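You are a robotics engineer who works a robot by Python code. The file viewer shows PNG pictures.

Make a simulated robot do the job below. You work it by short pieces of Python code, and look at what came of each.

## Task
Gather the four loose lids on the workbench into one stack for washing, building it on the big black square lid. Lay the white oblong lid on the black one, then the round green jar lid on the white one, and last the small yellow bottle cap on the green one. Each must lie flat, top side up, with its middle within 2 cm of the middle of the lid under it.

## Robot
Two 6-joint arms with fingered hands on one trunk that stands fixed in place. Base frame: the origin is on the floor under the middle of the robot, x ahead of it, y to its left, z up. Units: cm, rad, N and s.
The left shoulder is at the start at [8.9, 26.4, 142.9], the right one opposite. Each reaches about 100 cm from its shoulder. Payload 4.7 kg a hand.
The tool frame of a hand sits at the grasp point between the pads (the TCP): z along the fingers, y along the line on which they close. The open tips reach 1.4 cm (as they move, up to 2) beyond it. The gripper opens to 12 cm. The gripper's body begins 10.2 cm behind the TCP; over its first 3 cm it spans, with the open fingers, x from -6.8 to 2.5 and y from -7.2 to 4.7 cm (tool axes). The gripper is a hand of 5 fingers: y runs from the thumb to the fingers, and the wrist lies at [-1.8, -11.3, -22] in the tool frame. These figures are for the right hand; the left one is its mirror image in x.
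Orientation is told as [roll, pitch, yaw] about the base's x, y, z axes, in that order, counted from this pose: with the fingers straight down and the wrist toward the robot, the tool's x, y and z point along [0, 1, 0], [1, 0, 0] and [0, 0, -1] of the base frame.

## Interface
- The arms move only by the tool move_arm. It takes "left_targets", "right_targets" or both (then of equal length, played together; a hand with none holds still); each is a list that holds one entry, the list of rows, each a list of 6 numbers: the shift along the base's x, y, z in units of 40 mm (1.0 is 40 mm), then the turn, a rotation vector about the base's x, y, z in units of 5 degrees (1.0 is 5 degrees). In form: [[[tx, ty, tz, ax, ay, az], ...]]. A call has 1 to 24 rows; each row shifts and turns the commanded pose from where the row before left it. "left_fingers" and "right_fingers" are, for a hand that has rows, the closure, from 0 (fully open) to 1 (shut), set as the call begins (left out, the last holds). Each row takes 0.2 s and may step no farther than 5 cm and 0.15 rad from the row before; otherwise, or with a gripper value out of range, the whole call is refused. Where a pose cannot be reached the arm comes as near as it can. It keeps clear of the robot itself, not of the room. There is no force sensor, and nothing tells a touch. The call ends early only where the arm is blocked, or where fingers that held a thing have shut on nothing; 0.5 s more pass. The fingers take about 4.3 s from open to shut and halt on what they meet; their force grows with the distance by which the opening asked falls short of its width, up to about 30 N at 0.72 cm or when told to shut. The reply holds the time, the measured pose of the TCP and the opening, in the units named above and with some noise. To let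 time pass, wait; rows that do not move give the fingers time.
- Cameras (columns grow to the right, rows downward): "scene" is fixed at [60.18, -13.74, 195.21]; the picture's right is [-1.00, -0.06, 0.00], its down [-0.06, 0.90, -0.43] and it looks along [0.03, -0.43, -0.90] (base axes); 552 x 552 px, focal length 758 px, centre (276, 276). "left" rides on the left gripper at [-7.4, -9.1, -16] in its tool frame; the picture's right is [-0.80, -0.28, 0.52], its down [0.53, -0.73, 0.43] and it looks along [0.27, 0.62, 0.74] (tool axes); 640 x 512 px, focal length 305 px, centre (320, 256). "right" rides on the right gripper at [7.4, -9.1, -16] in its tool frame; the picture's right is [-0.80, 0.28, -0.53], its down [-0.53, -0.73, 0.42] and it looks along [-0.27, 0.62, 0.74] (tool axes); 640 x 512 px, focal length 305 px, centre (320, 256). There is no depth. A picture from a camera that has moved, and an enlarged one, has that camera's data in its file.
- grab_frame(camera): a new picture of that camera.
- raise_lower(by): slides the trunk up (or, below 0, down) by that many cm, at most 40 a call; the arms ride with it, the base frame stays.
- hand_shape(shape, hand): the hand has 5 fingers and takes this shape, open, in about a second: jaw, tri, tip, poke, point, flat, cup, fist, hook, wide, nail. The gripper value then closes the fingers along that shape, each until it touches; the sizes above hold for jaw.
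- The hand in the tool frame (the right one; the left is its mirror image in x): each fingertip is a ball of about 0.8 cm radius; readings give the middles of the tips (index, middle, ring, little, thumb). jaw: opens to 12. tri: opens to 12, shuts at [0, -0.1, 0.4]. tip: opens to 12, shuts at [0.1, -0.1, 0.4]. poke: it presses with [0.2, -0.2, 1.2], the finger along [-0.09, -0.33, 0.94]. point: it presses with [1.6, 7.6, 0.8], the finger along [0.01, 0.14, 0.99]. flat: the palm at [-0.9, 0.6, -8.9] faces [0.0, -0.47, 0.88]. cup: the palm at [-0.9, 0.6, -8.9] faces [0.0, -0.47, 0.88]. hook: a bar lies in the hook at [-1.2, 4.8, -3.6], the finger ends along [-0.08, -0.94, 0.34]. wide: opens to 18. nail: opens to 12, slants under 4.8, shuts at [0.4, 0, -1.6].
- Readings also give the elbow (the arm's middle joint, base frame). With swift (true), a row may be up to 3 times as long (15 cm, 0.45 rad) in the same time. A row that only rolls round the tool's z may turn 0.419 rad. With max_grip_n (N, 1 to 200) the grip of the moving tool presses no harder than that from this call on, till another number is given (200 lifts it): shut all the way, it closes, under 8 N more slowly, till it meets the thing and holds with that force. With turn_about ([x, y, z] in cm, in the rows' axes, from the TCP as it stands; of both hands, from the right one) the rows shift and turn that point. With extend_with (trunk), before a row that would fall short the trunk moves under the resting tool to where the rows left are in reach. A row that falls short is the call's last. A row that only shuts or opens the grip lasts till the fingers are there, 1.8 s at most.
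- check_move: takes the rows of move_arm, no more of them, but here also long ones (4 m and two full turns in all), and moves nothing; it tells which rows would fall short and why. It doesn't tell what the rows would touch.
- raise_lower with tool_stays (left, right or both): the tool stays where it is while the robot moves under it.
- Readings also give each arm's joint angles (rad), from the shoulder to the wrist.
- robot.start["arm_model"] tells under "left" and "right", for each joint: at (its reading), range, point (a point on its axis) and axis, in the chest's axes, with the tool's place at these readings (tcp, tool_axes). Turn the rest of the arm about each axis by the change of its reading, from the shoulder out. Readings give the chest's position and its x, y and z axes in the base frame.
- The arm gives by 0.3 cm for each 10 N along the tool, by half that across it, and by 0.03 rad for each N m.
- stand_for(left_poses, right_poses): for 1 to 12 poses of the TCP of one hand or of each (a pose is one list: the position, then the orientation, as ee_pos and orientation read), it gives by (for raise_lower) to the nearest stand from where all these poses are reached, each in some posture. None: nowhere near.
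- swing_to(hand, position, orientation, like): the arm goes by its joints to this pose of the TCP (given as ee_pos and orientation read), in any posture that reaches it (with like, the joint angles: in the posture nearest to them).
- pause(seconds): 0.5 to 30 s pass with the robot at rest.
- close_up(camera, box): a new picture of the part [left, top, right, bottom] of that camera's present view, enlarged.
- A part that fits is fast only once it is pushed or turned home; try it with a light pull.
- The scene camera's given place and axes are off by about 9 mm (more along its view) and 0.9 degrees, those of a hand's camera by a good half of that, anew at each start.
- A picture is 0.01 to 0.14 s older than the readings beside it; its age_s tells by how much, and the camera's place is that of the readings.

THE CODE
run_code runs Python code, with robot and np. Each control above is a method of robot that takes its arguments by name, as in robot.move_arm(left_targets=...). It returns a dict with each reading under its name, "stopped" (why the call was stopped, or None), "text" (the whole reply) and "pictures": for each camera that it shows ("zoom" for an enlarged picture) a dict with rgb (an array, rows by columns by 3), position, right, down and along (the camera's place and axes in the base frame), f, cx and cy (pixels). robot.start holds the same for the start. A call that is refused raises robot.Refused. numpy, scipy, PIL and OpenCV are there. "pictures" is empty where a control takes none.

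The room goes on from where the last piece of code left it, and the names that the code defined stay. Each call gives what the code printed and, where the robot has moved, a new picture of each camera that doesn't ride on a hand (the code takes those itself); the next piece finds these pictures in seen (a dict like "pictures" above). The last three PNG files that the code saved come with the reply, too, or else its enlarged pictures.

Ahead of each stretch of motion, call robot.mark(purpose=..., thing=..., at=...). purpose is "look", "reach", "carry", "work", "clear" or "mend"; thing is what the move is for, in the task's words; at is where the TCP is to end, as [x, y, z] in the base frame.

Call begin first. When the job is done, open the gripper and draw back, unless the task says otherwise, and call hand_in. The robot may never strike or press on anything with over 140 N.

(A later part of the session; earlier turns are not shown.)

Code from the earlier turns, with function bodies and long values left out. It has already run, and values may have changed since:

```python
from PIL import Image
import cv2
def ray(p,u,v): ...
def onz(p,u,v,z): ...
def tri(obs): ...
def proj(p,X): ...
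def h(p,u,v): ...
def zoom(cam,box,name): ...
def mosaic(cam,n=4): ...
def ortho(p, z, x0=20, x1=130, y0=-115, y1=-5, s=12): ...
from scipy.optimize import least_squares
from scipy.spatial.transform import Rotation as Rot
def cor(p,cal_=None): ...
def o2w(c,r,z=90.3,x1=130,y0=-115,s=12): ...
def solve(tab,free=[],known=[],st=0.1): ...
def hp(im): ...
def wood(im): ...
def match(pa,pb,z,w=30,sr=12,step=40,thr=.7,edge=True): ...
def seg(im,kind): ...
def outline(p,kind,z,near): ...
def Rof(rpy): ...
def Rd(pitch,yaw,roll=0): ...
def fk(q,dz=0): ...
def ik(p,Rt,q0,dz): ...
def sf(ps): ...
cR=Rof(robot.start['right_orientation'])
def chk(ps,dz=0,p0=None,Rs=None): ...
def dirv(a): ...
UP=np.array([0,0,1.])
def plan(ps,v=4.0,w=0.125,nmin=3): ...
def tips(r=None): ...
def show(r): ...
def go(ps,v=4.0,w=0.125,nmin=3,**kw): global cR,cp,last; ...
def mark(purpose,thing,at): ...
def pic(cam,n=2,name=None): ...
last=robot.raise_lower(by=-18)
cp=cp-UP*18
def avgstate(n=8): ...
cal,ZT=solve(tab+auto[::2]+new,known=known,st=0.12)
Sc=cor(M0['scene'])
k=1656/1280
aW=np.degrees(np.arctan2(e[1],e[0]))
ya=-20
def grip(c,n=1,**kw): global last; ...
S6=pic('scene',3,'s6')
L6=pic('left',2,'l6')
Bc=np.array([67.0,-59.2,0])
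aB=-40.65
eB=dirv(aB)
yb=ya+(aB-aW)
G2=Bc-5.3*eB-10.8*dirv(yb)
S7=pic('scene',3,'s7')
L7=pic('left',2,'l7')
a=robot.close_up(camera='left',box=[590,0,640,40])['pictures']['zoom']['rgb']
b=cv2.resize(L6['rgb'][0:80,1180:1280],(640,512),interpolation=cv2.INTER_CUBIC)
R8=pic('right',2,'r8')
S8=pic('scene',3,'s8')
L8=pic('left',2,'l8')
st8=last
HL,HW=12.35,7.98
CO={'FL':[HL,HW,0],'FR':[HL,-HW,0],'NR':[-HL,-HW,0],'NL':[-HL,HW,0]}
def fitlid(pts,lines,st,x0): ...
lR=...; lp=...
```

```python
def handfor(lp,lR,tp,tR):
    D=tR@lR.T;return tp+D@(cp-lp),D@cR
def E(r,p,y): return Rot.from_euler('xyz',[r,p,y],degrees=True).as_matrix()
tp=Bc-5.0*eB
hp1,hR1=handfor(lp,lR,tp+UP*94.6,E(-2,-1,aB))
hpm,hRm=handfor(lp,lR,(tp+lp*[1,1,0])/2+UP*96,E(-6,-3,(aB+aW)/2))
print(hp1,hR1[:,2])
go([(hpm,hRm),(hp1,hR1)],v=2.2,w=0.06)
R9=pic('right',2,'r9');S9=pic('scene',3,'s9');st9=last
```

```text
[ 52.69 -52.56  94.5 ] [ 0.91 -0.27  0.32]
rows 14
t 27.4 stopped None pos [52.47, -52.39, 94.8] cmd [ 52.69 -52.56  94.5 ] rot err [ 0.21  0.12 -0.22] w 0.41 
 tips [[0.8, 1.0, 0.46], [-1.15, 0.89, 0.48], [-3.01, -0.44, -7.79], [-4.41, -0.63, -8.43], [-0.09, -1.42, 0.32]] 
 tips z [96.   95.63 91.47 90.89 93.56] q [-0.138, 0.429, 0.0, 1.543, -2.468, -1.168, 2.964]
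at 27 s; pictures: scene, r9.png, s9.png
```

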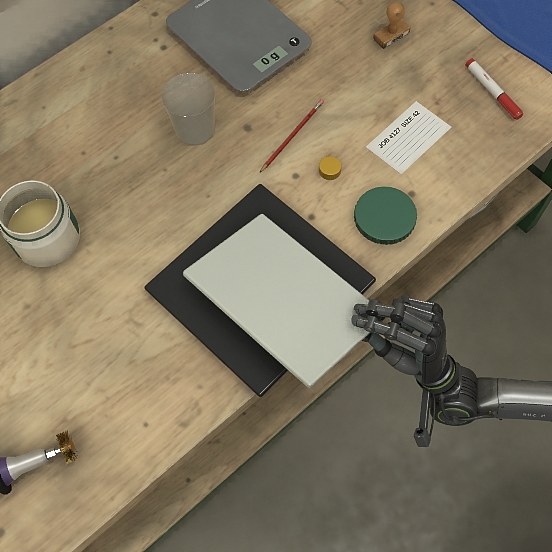

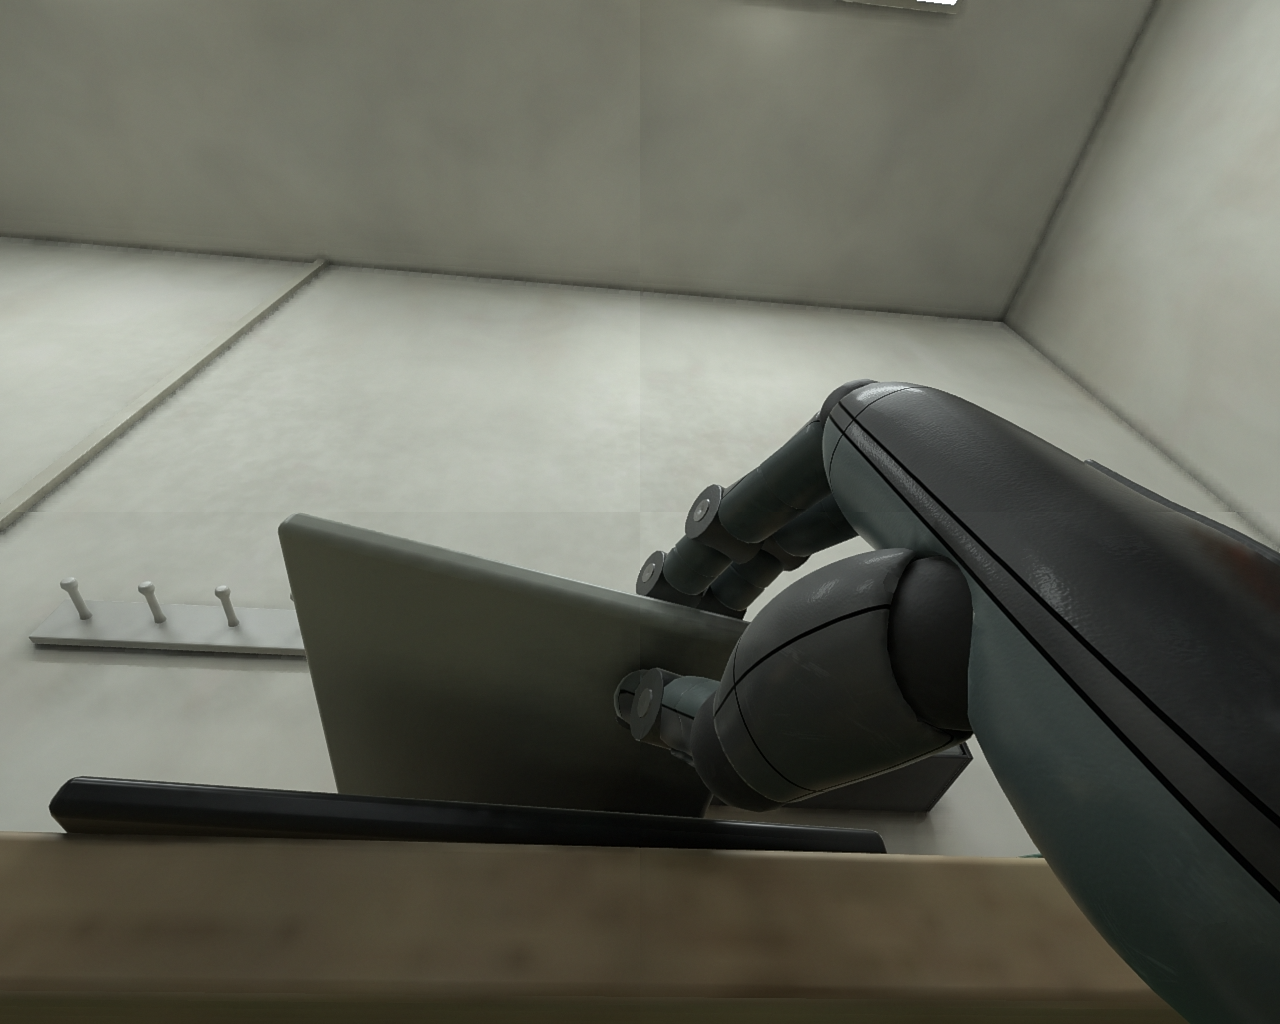

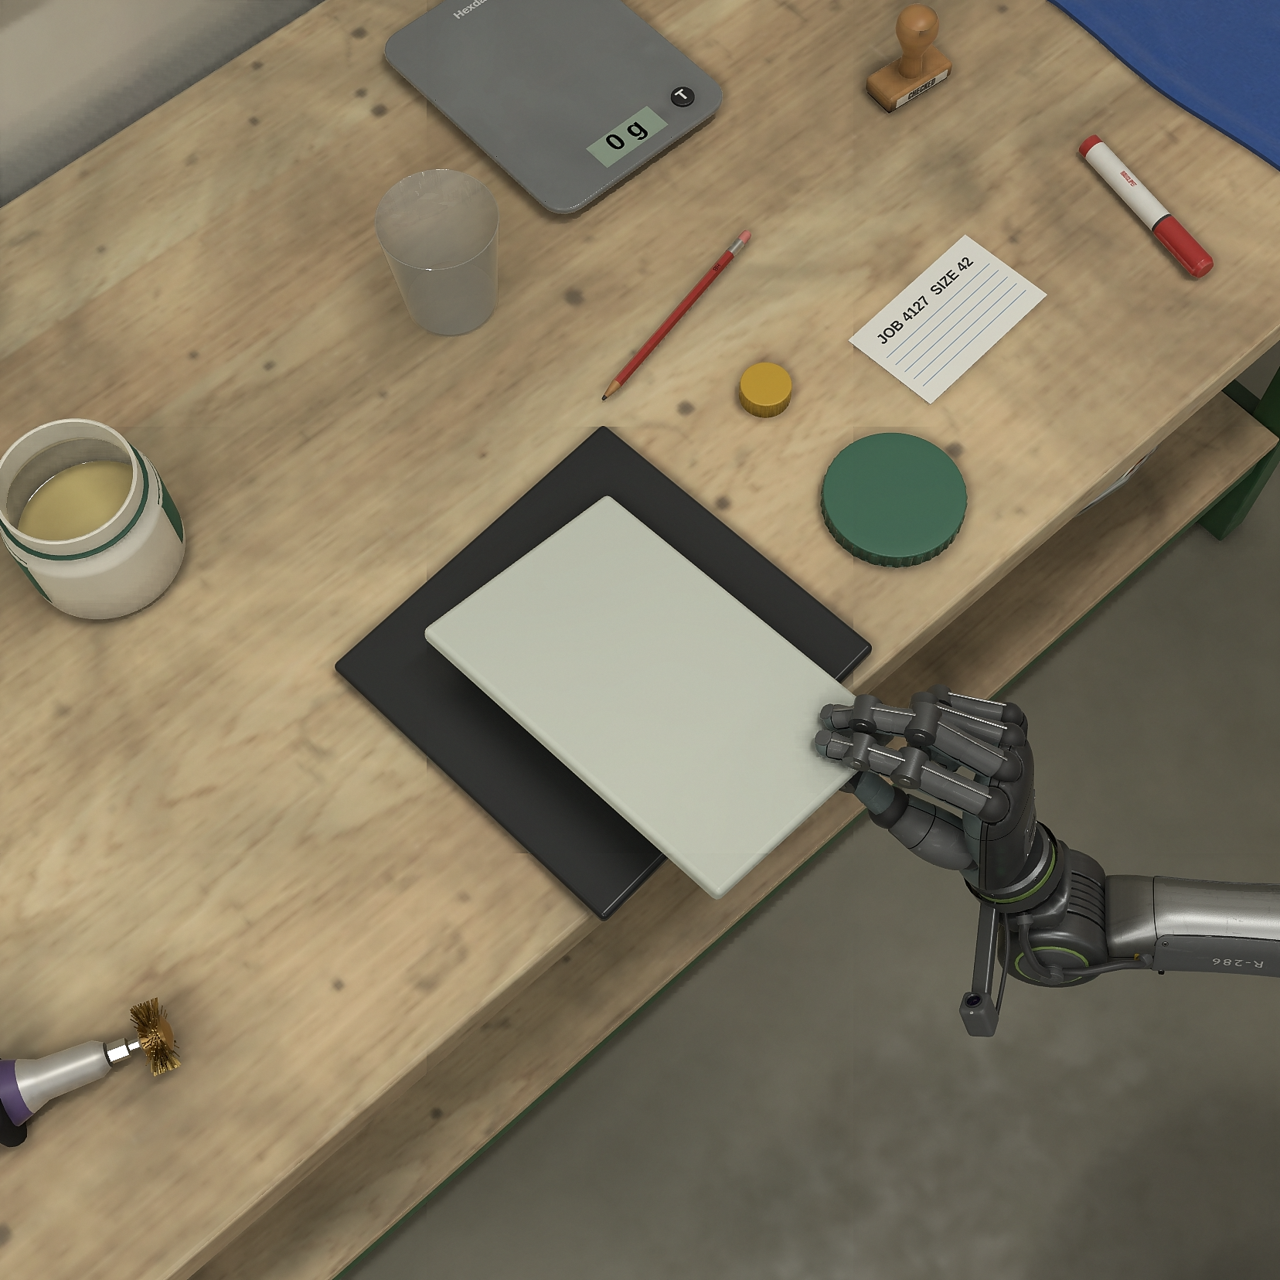

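```python
lp,lR=fitlid([(S9,424*k,635*k,'FL'),(S9,608*k,496*k,'FR'),(S9,717*k,897*k,'NL'),(R9,284,522,'NL')],[(R9,700,622,'NL','NR'),(R9,338,780,'FL','NL')],st9,[63,-56,94,0,0,-40])
print(tp,tips(st9))
o=ortho(cor(S9),ZT,x0=35,x1=75,y0=-72,y1=-32,s=20);Image.fromarray(o).save('e.png')
```

```text
[ 63.25 -55.92  94.83  10.83   3.85 -40.86] res 0.1667877622251801 {'FL': array([ 77.77, -58.12,  95.49]), 'FR': array([ 67.36, -69.84,  92.5 ]), 'NR': array([ 48.72, -53.72,  94.16]), 'NL': array([ 59.13, -41.99,  97.15])} thumb in lid [-9.71 -4.25 -1.14]
[ 63.21 -55.94   0.  ] [[ 52.73 -51.8   96.  ]
 [ 52.32 -53.67  95.63]
 [ 44.84 -53.16  91.47]
 [ 43.99 -54.32  90.89]
 [ 53.23 -52.49  93.56]]
at 27 s; pictures: e.png
```

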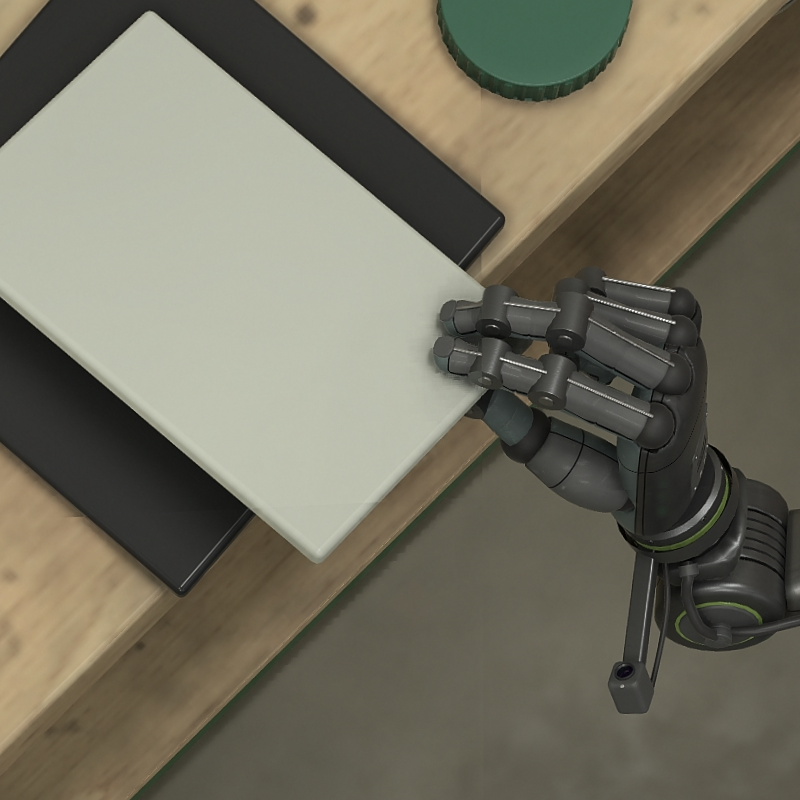

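```python
lB=dirv(aB+90);db=dirv(yb)
hp2=tp-9.71*eB-4.25*lB-0.33*db+[0.18,-0.14,91.75]
print(hp2)
mark('carry','white oblong lid',hp2)
go([(hp2+UP*1.5,Rd(-103,yb)),(hp2,Rd(-92,yb))],v=0.8,w=0.06)
R10=pic('right',2,'r10');S10=pic('scene',3,'s10');st10=last
```

```text
[ 52.93 -52.9   91.75]
rows 9
t 29.5 stopped None pos [52.78, -52.75, 92.02] cmd [ 52.93 -52.9   91.75] rot err [-0.28 -0.39  0.13] w 0.4 
 tips [[0.88, 0.77, 0.43], [-1.36, 0.82, 0.3], [-3.01, -0.44, -7.79], [-4.41, -0.63, -8.43], [-0.15, -1.51, 0.46]] 
 tips z [92.81 92.86 91.26 91.04 90.53] q [-0.248, 0.501, 0.0, 1.698, -2.402, -0.846, 2.822]
at 30 s; pictures: scene, r10.png, s10.png
```

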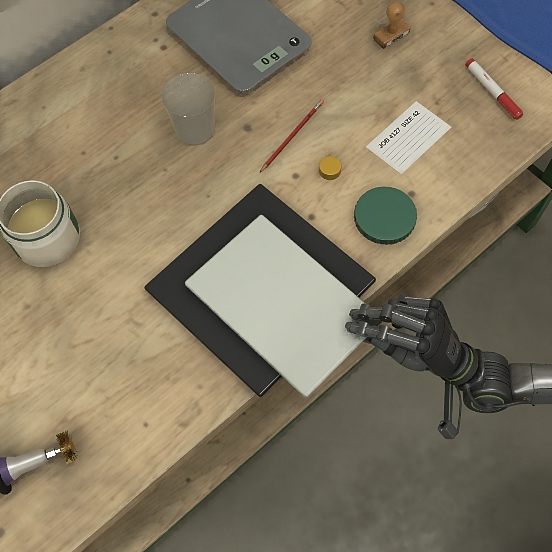

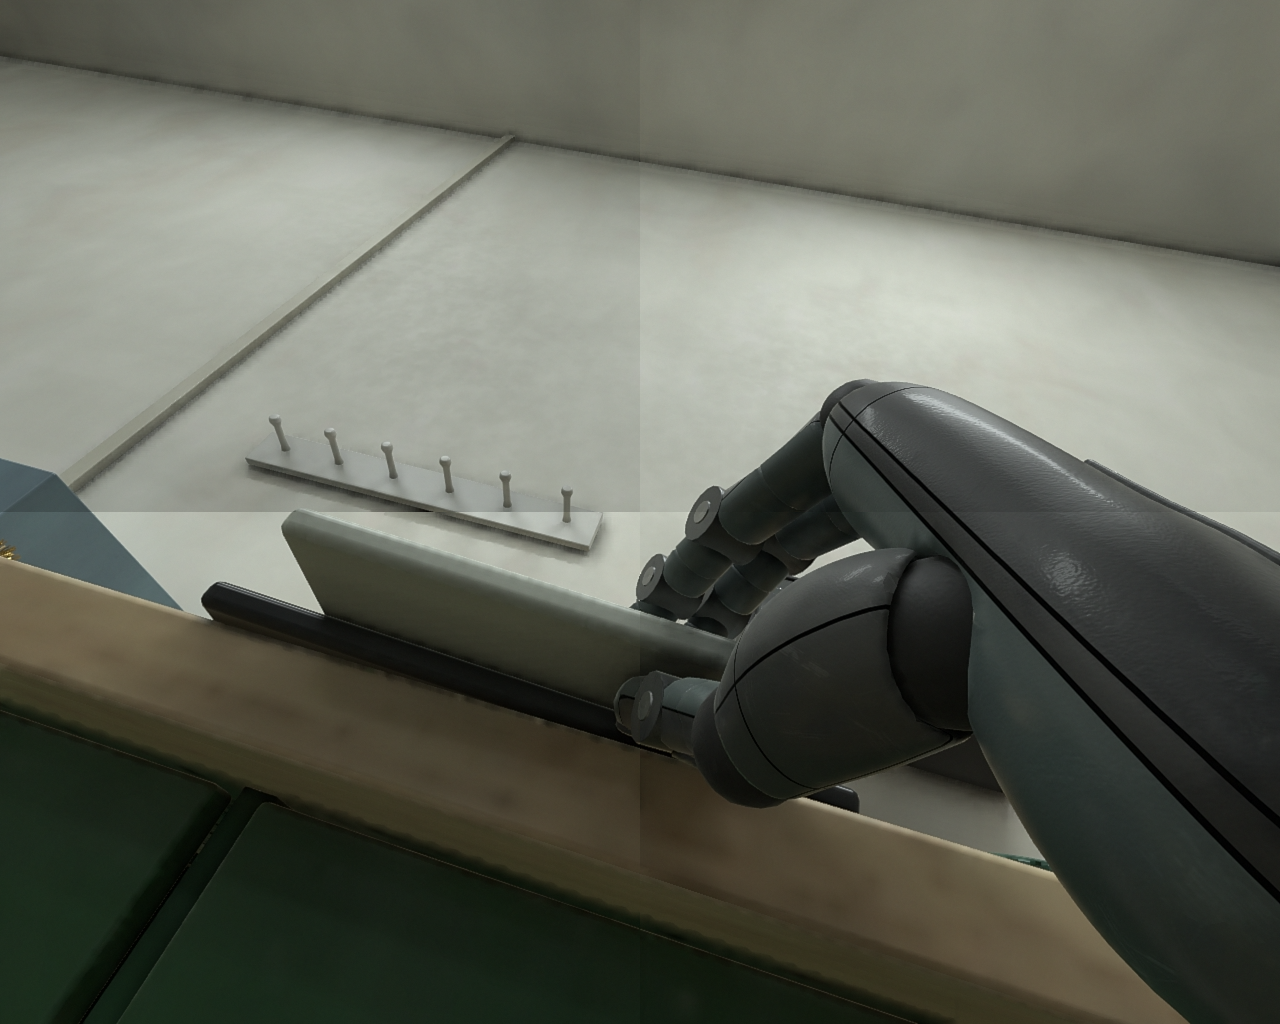

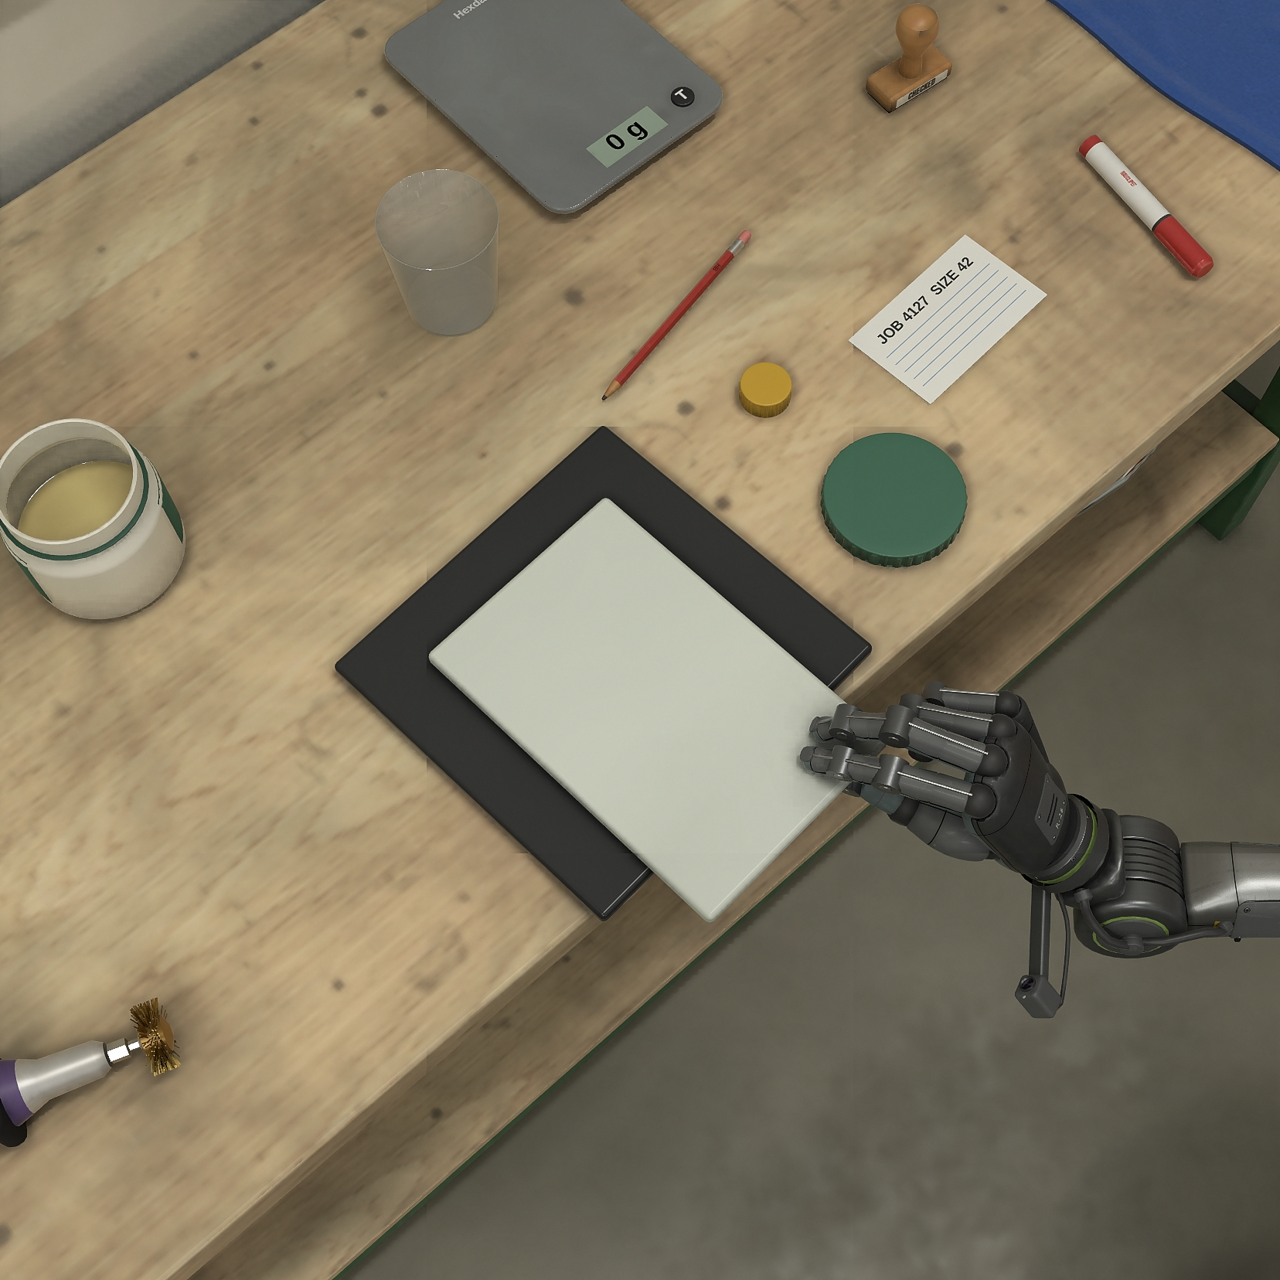

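```python
lp,lR=fitlid([(S10,428*k,657*k,'FL'),(S10,606*k,498*k,'FR'),(S10,710*k,922*k,'NL'),(R10,287,518,'NL')],[(R10,700,642,'NL','NR')],st10,[63,-56,92,0,0,-40])
aL=np.degrees(np.arctan2(lR[1,0],lR[0,0]));eL=dirv(aL)
Rp=Rd(-50,aL);off=np.array([0.15,-0.15,-0.22])
ft=np.array([0,3.1,0.45])
pre=lp*[1,1,0]-(12.45+0.85+1.3)*eL+UP*91.8-Rp@ft+off
back=cp-5.3*eB+0.8*lB
print(chk([(back,cR),(pre,Rp),(pre+6.5*eL,Rp)]).split('\n')[0])
rows,out=plan([(back,Rd(-88,yb-2)),(pre,Rp)],v=2.2,w=0.11)
for p,R in out:
    print([lR.T@(p-off+R@t-lp) for t in ([1,3.1,.45],[-1,3.1,.45],[0,-3.3,.33])])
```

```text
[ 63.5  -56.1   91.68   0.3    0.6  -41.33] res 0.13141940721834566 {'FL': array([ 78.04, -58.26,  91.59]), 'FR': array([ 67.5 , -70.25,  91.51]), 'NR': array([ 48.96, -53.93,  91.77]), 'NL': array([ 59.5 , -41.95,  91.85])} thumb in lid [-9.71 -4.47 -1.23]
every row is in reach
[array([-11.13,  -3.44,   3.3 ]), array([-10.23,  -5.22,   3.32]), array([-10.55,  -4.33,  -3.09])]
[array([-12.51,  -3.33,   3.28]), array([-11.62,  -5.12,   3.31]), array([-11.98,  -4.26,  -3.11])]
[array([-14.53,  -3.09,   3.25]), array([-13.66,  -4.89,   3.27]), array([-14.16,  -4.09,  -3.14])]
[array([-15.87,  -2.06,   3.15]), array([-15.07,  -3.9 ,   3.17]), array([-15.96,  -3.24,  -3.22])]
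[array([-16.21,  -1.17,   2.85]), array([-15.52,  -3.04,   2.84]), array([-16.93,  -2.47,  -3.45])]
[array([-16.27,  -0.55,   2.46]), array([-15.68,  -2.46,   2.44]), array([-17.61,  -1.92,  -3.72])]
[array([-16.15,  -0.08,   2.03]), array([-15.68,  -2.02,   1.99]), array([-18.1 ,  -1.46,  -4.  ])]
[array([-15.9 ,   0.29,   1.55]), array([-15.54,  -1.67,   1.51]), array([-18.44,  -1.06,  -4.25])]
[array([-15.55,   0.59,   1.04]), array([-15.31,  -1.4 ,   1.01]), array([-18.66,  -0.7 ,  -4.49])]
[array([-15.11,   0.82,   0.51]), array([-14.99,  -1.18,   0.5 ]), array([-18.76,  -0.35,  -4.71])]
[array([-14.78,   0.94,   0.15]), array([-14.74,  -1.05,   0.15]), array([-18.77,  -0.13,  -4.84])]
[array([-14.6 ,   1.  ,  -0.04]), array([-14.6 ,  -1.  ,  -0.03]), array([-18.76,  -0.03,  -4.9 ])]
at 30 s; pictures: scene
```

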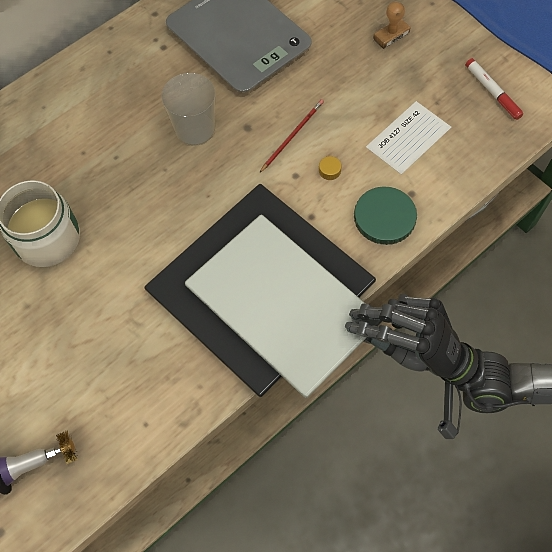

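```python
mark('clear','white oblong lid',back)
grip(0.62)
pre=pre+UP*0.08
mark('reach','white oblong lid',pre)
go([(back,Rd(-88,yb-2)),(pre,Rp)],v=2.2,w=0.11)
R11=pic('right',2,'r11');S11=pic('scene',3,'s11');st11=last
rw=outline(cor(S11),'white',91.7,[63,-56]);rb=outline(Sc,'black',90.65,[67,-60]);print(tips())
```

```text
t 31.5 stopped None pos [52.78, -52.71, 91.88] cmd [ 52.93 -52.9   91.75] rot err [-0.06 -0.27 -0.05] w 4.41 
 tips [[1.08, 3.12, 0.44], [-1.0, 3.06, 0.48], [-2.98, -0.93, -6.61], [-4.27, -0.91, -7.31], [-0.03, -3.2, 0.35]] 
 tips z [95.02 94.96 90.69 90.68 88.7 ] q [-0.25, 0.499, 0.0, 1.698, -2.398, -0.845, 2.82]
rows 12
t 34.3 stopped None pos [50.77, -44.82, 89.7] cmd [ 50.93 -45.06  89.57] rot err [-0.23  0.02  0.03] w 4.42 
 tips [[1.08, 3.12, 0.44], [-1.0, 3.06, 0.48], [-2.98, -0.93, -6.61], [-4.27, -0.91, -7.31], [-0.03, -3.2, 0.35]] 
 tips z [91.81 91.74 93.23 93.7  87.02] q [-0.201, 0.079, 0.0, 2.299, -0.913, -0.902, 0.815]
white [ 63.5  -56.03] [16.15 24.87] 48.5 [[48.83683776855469, -53.840309143066406], [67.47277069091797, -70.3093032836914], [78.16521453857422, -58.209983825683594], [59.52928161621094, -41.740989685058594]]
black [ 67.   -59.11] [24.83 24.35] 49.4 [[49.67339324951172, -60.598876953125], [68.15386199951172, -76.45557403564453], [84.3227310180664, -57.61127471923828], [65.8422622680664, -41.75457763671875]]
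[[ 53.24 -45.55  91.81]
 [ 51.86 -47.1   91.74]
 [ 44.55 -43.31  93.23]
 [ 43.31 -43.93  93.7 ]
 [ 49.41 -43.67  87.02]]
at 34 s; pictures: scene, r11.png, s11.png
```

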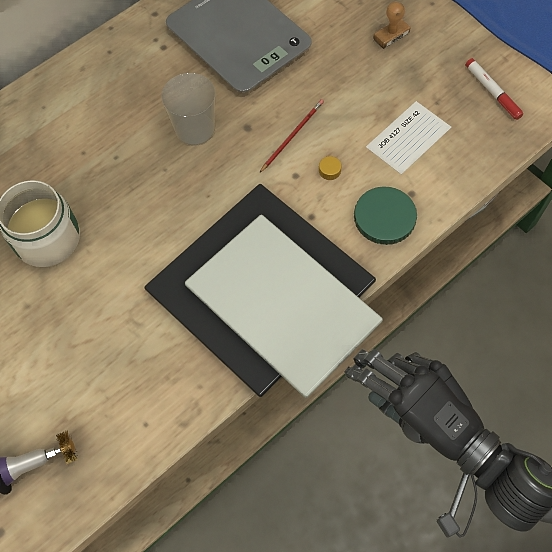

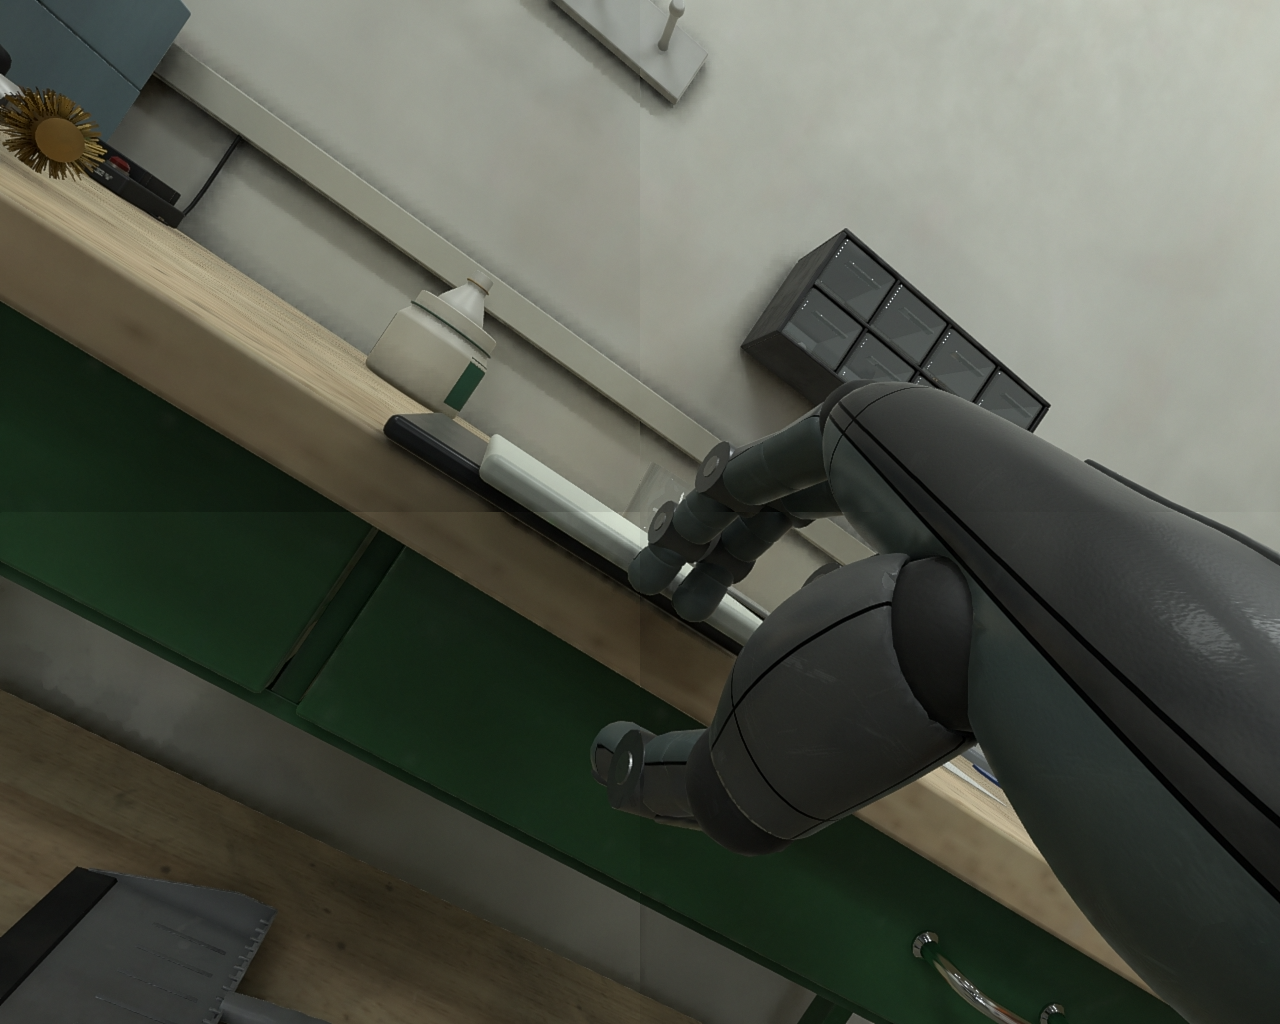

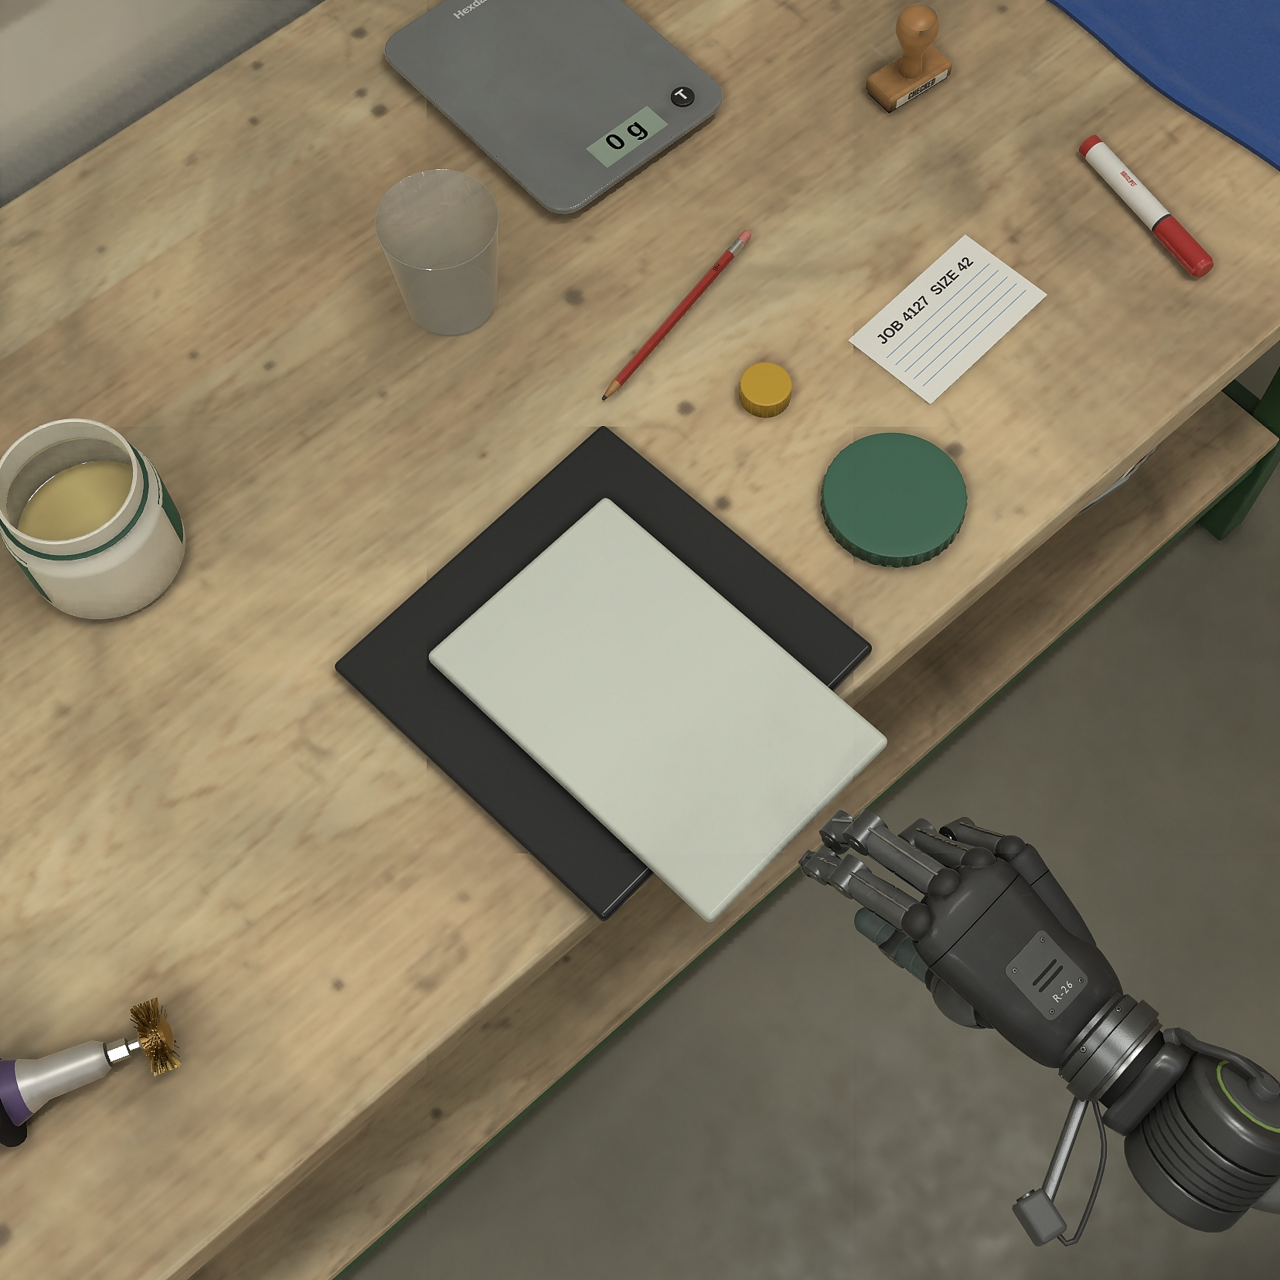

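```python
pe=cp+5.9*dirv(-41.35)
mark('work','white oblong lid',pe)
go([(pe,cR)],v=0.9)
R12=pic('right',2,'r12');S12=pic('scene',3,'s12');st12=last
rw=outline(cor(S12),'white',91.7,[66,-58])
```

```text
rows 9
t 37.4 stopped None pos [55.24, -48.95, 89.72] cmd [ 55.36 -48.96  89.57] rot err [-0.29  0.   -0.12] w 4.57 
 tips [[1.06, 3.08, 0.46], [-1.0, 3.06, 0.48], [-2.98, -0.93, -6.61], [-4.27, -0.91, -7.31], [-0.03, -3.2, 0.35]] 
 tips z [91.79 91.77 93.25 93.72 87.04] q [-0.103, 0.246, 0.0, 2.192, -0.848, -0.986, 0.915]
white [ 67.05 -59.21] [16.13 24.84] 48.6 [[52.40149688720703, -57.045875549316406], [71.03516387939453, -73.47175598144531], [81.69828033447266, -61.37541961669922], [63.064613342285156, -44.94953918457031]]
at 37 s; pictures: scene, r12.png, s12.png
```

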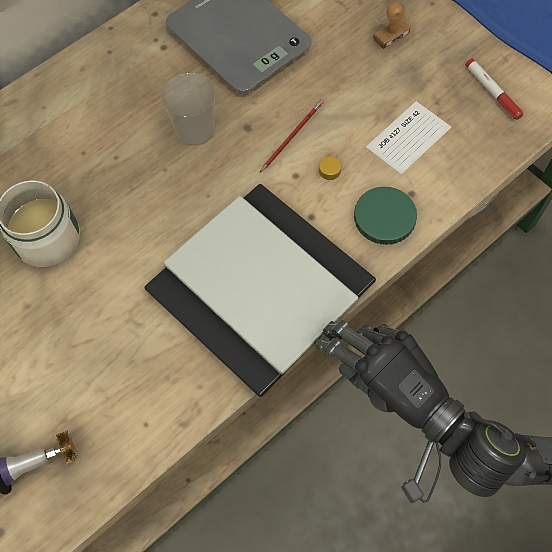

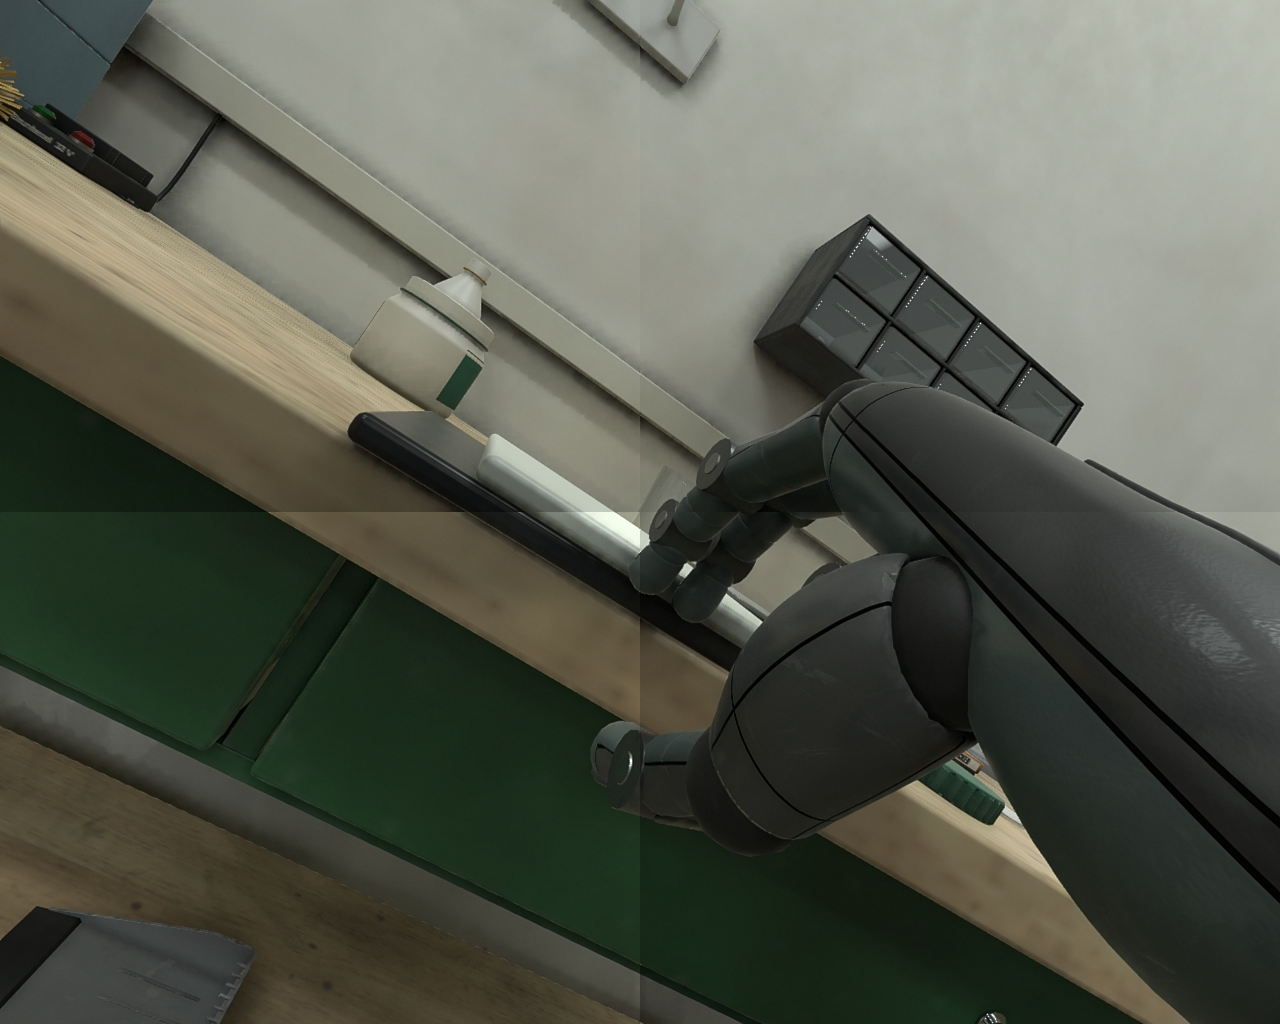

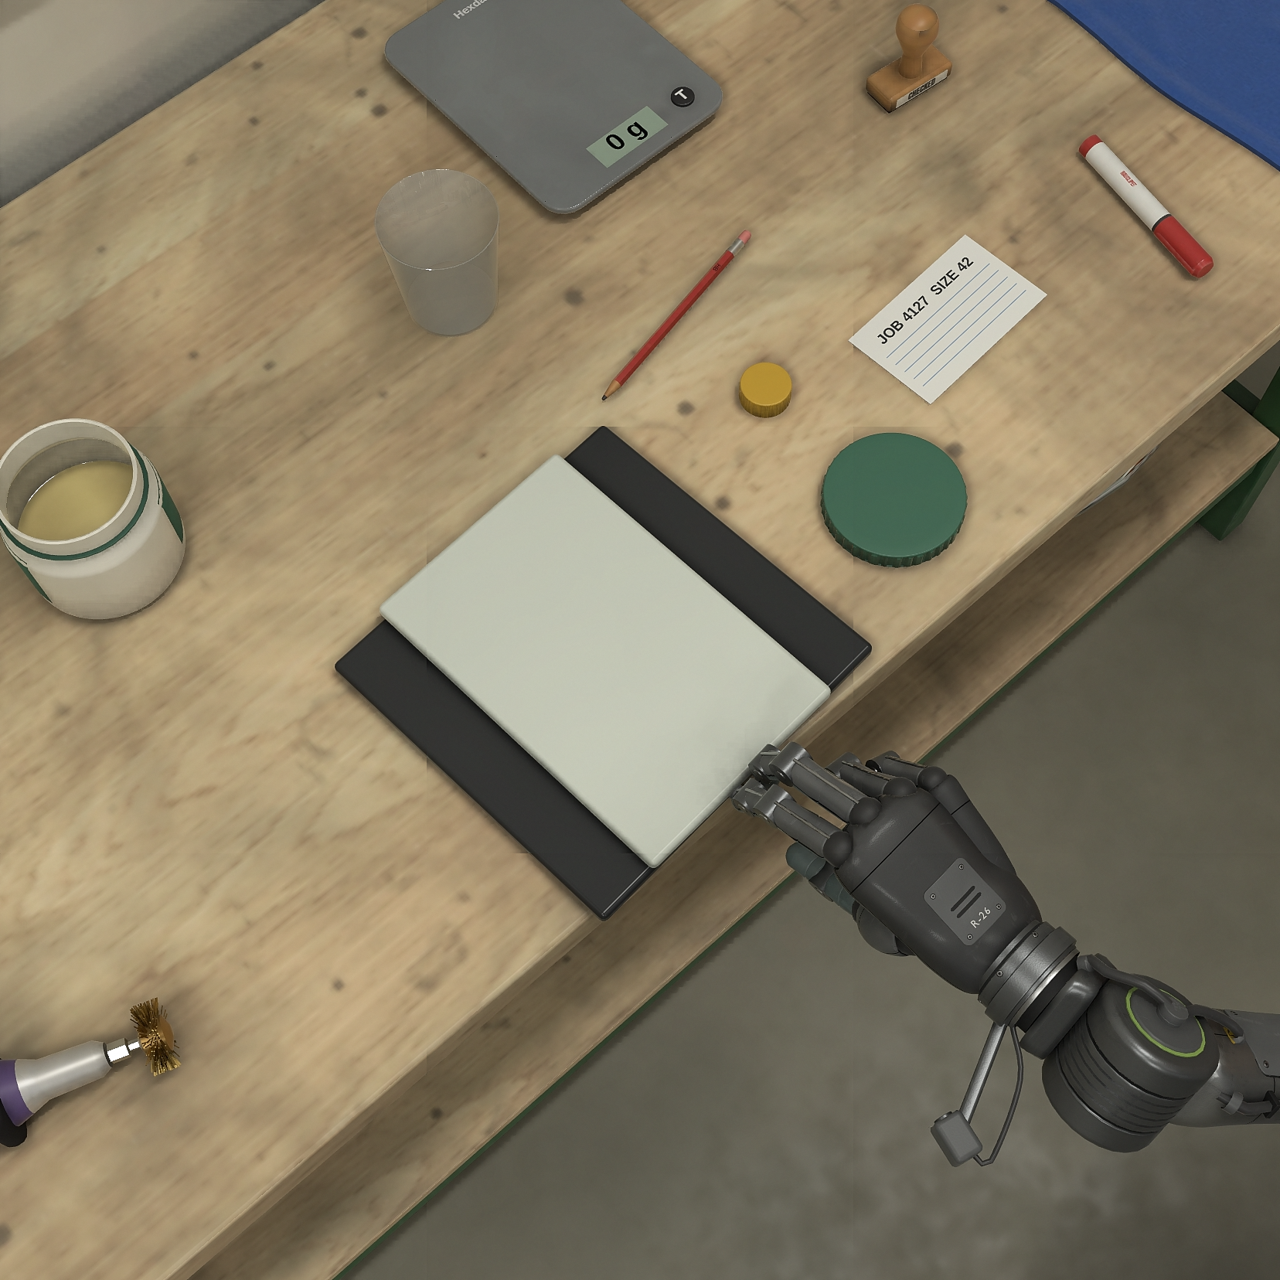

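```python
Wf=np.array([*rw[0],0])
rg_=outline(Sc,'green',91.65,[48,-72]);ry=outline(Sc,'yellow',91.7,[57,-80])
Gc=np.array([*rg_[0],0]);Yc=np.array([*ry[0],0])
off=np.array([0.13,-0.12,-0.17])
Rg=Rd(0,-35)
path=[(cp-2.5*eL+UP*2,Rd(-46,aL)),(np.array([49,-57,97.]),Rd(-15,-38)),(Gc+UP*96+off,Rg)]
rows,out=plan(path,v=3.5)
for p,R in out: print(p,[p+R@t for t in ([0,6.9,.45],[0,-6.9,.33])])
mark('reach','round green jar lid',Gc+UP*91.5)
go(path,v=3.5,right_fingers=0.0)
R13=pic('right',2,'r13');S13=pic('scene',3,'s13');st13=last
```

```text
green [ 48.46 -71.29] [9.25 9.25] 90.0 
yellow [ 57.17 -79.46] [3.42 3.33] 90.0 
[ 54.76 -48.29  90.21] [array([ 58.42, -51.5 ,  95.11]), array([ 51.54, -45.46,  84.79])]
[ 53.45 -47.31  91.61] [array([ 57.3 , -50.69,  96.25]), array([ 50.02, -44.29,  86.43])]
[ 51.94 -48.23  93.42] [array([ 56.2 , -51.93,  97.43]), array([ 48.06, -44.86,  88.81])]
[ 50.83 -50.02  94.82] [array([ 55.46, -53.94,  98.14]), array([ 46.52, -46.37,  90.85])]
[ 49.94 -52.28  95.96] [array([ 54.89, -56.35,  98.55]), array([ 45.25, -48.41,  92.67])]
[ 49.26 -55.01  96.79] [array([ 54.47, -59.17,  98.61]), array([ 44.24, -51.01,  94.23])]
[ 48.92 -58.26  97.  ] [array([ 54.33, -62.44,  98.1 ]), array([ 43.66, -54.2 ,  95.14])]
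[ 48.77 -61.57  96.94] [array([ 54.28, -65.7 ,  97.49]), array([ 43.34, -57.5 ,  95.63])]
[ 48.66 -64.87  96.76] [array([ 54.24, -68.95,  96.87]), array([ 43.14, -60.82,  95.87])]
[ 48.61 -68.15  96.39] [array([ 54.23, -72.18,  96.17]), array([ 43.01, -64.15,  95.83])]
[ 48.59 -70.33  96.04] [array([ 54.23, -74.31,  95.66]), array([ 42.95, -66.36,  95.65])]
[ 48.59 -71.41  95.83] [array([ 54.24, -75.37,  95.38]), array([ 42.94, -67.45,  95.5 ])]
rows 12
t 41.5 stopped None pos [48.56, -71.25, 96.03] cmd [ 48.59 -71.41  95.83] rot err [-0.03  0.16  0.05] w 11.38 
 tips [[1.12, 6.61, 0.5], [-0.97, 6.82, 0.52], [-2.98, -0.93, -6.61], [-4.27, -0.91, -7.31], [-0.06, -6.84, 0.11]] 
 tips z [ 95.51  95.5  102.65 103.35  95.93] q [-0.344, 1.724, 0.0, 1.869, 0.998, -0.84, 1.166]
at 50 s; pictures: scene, r13.png, s13.png
```

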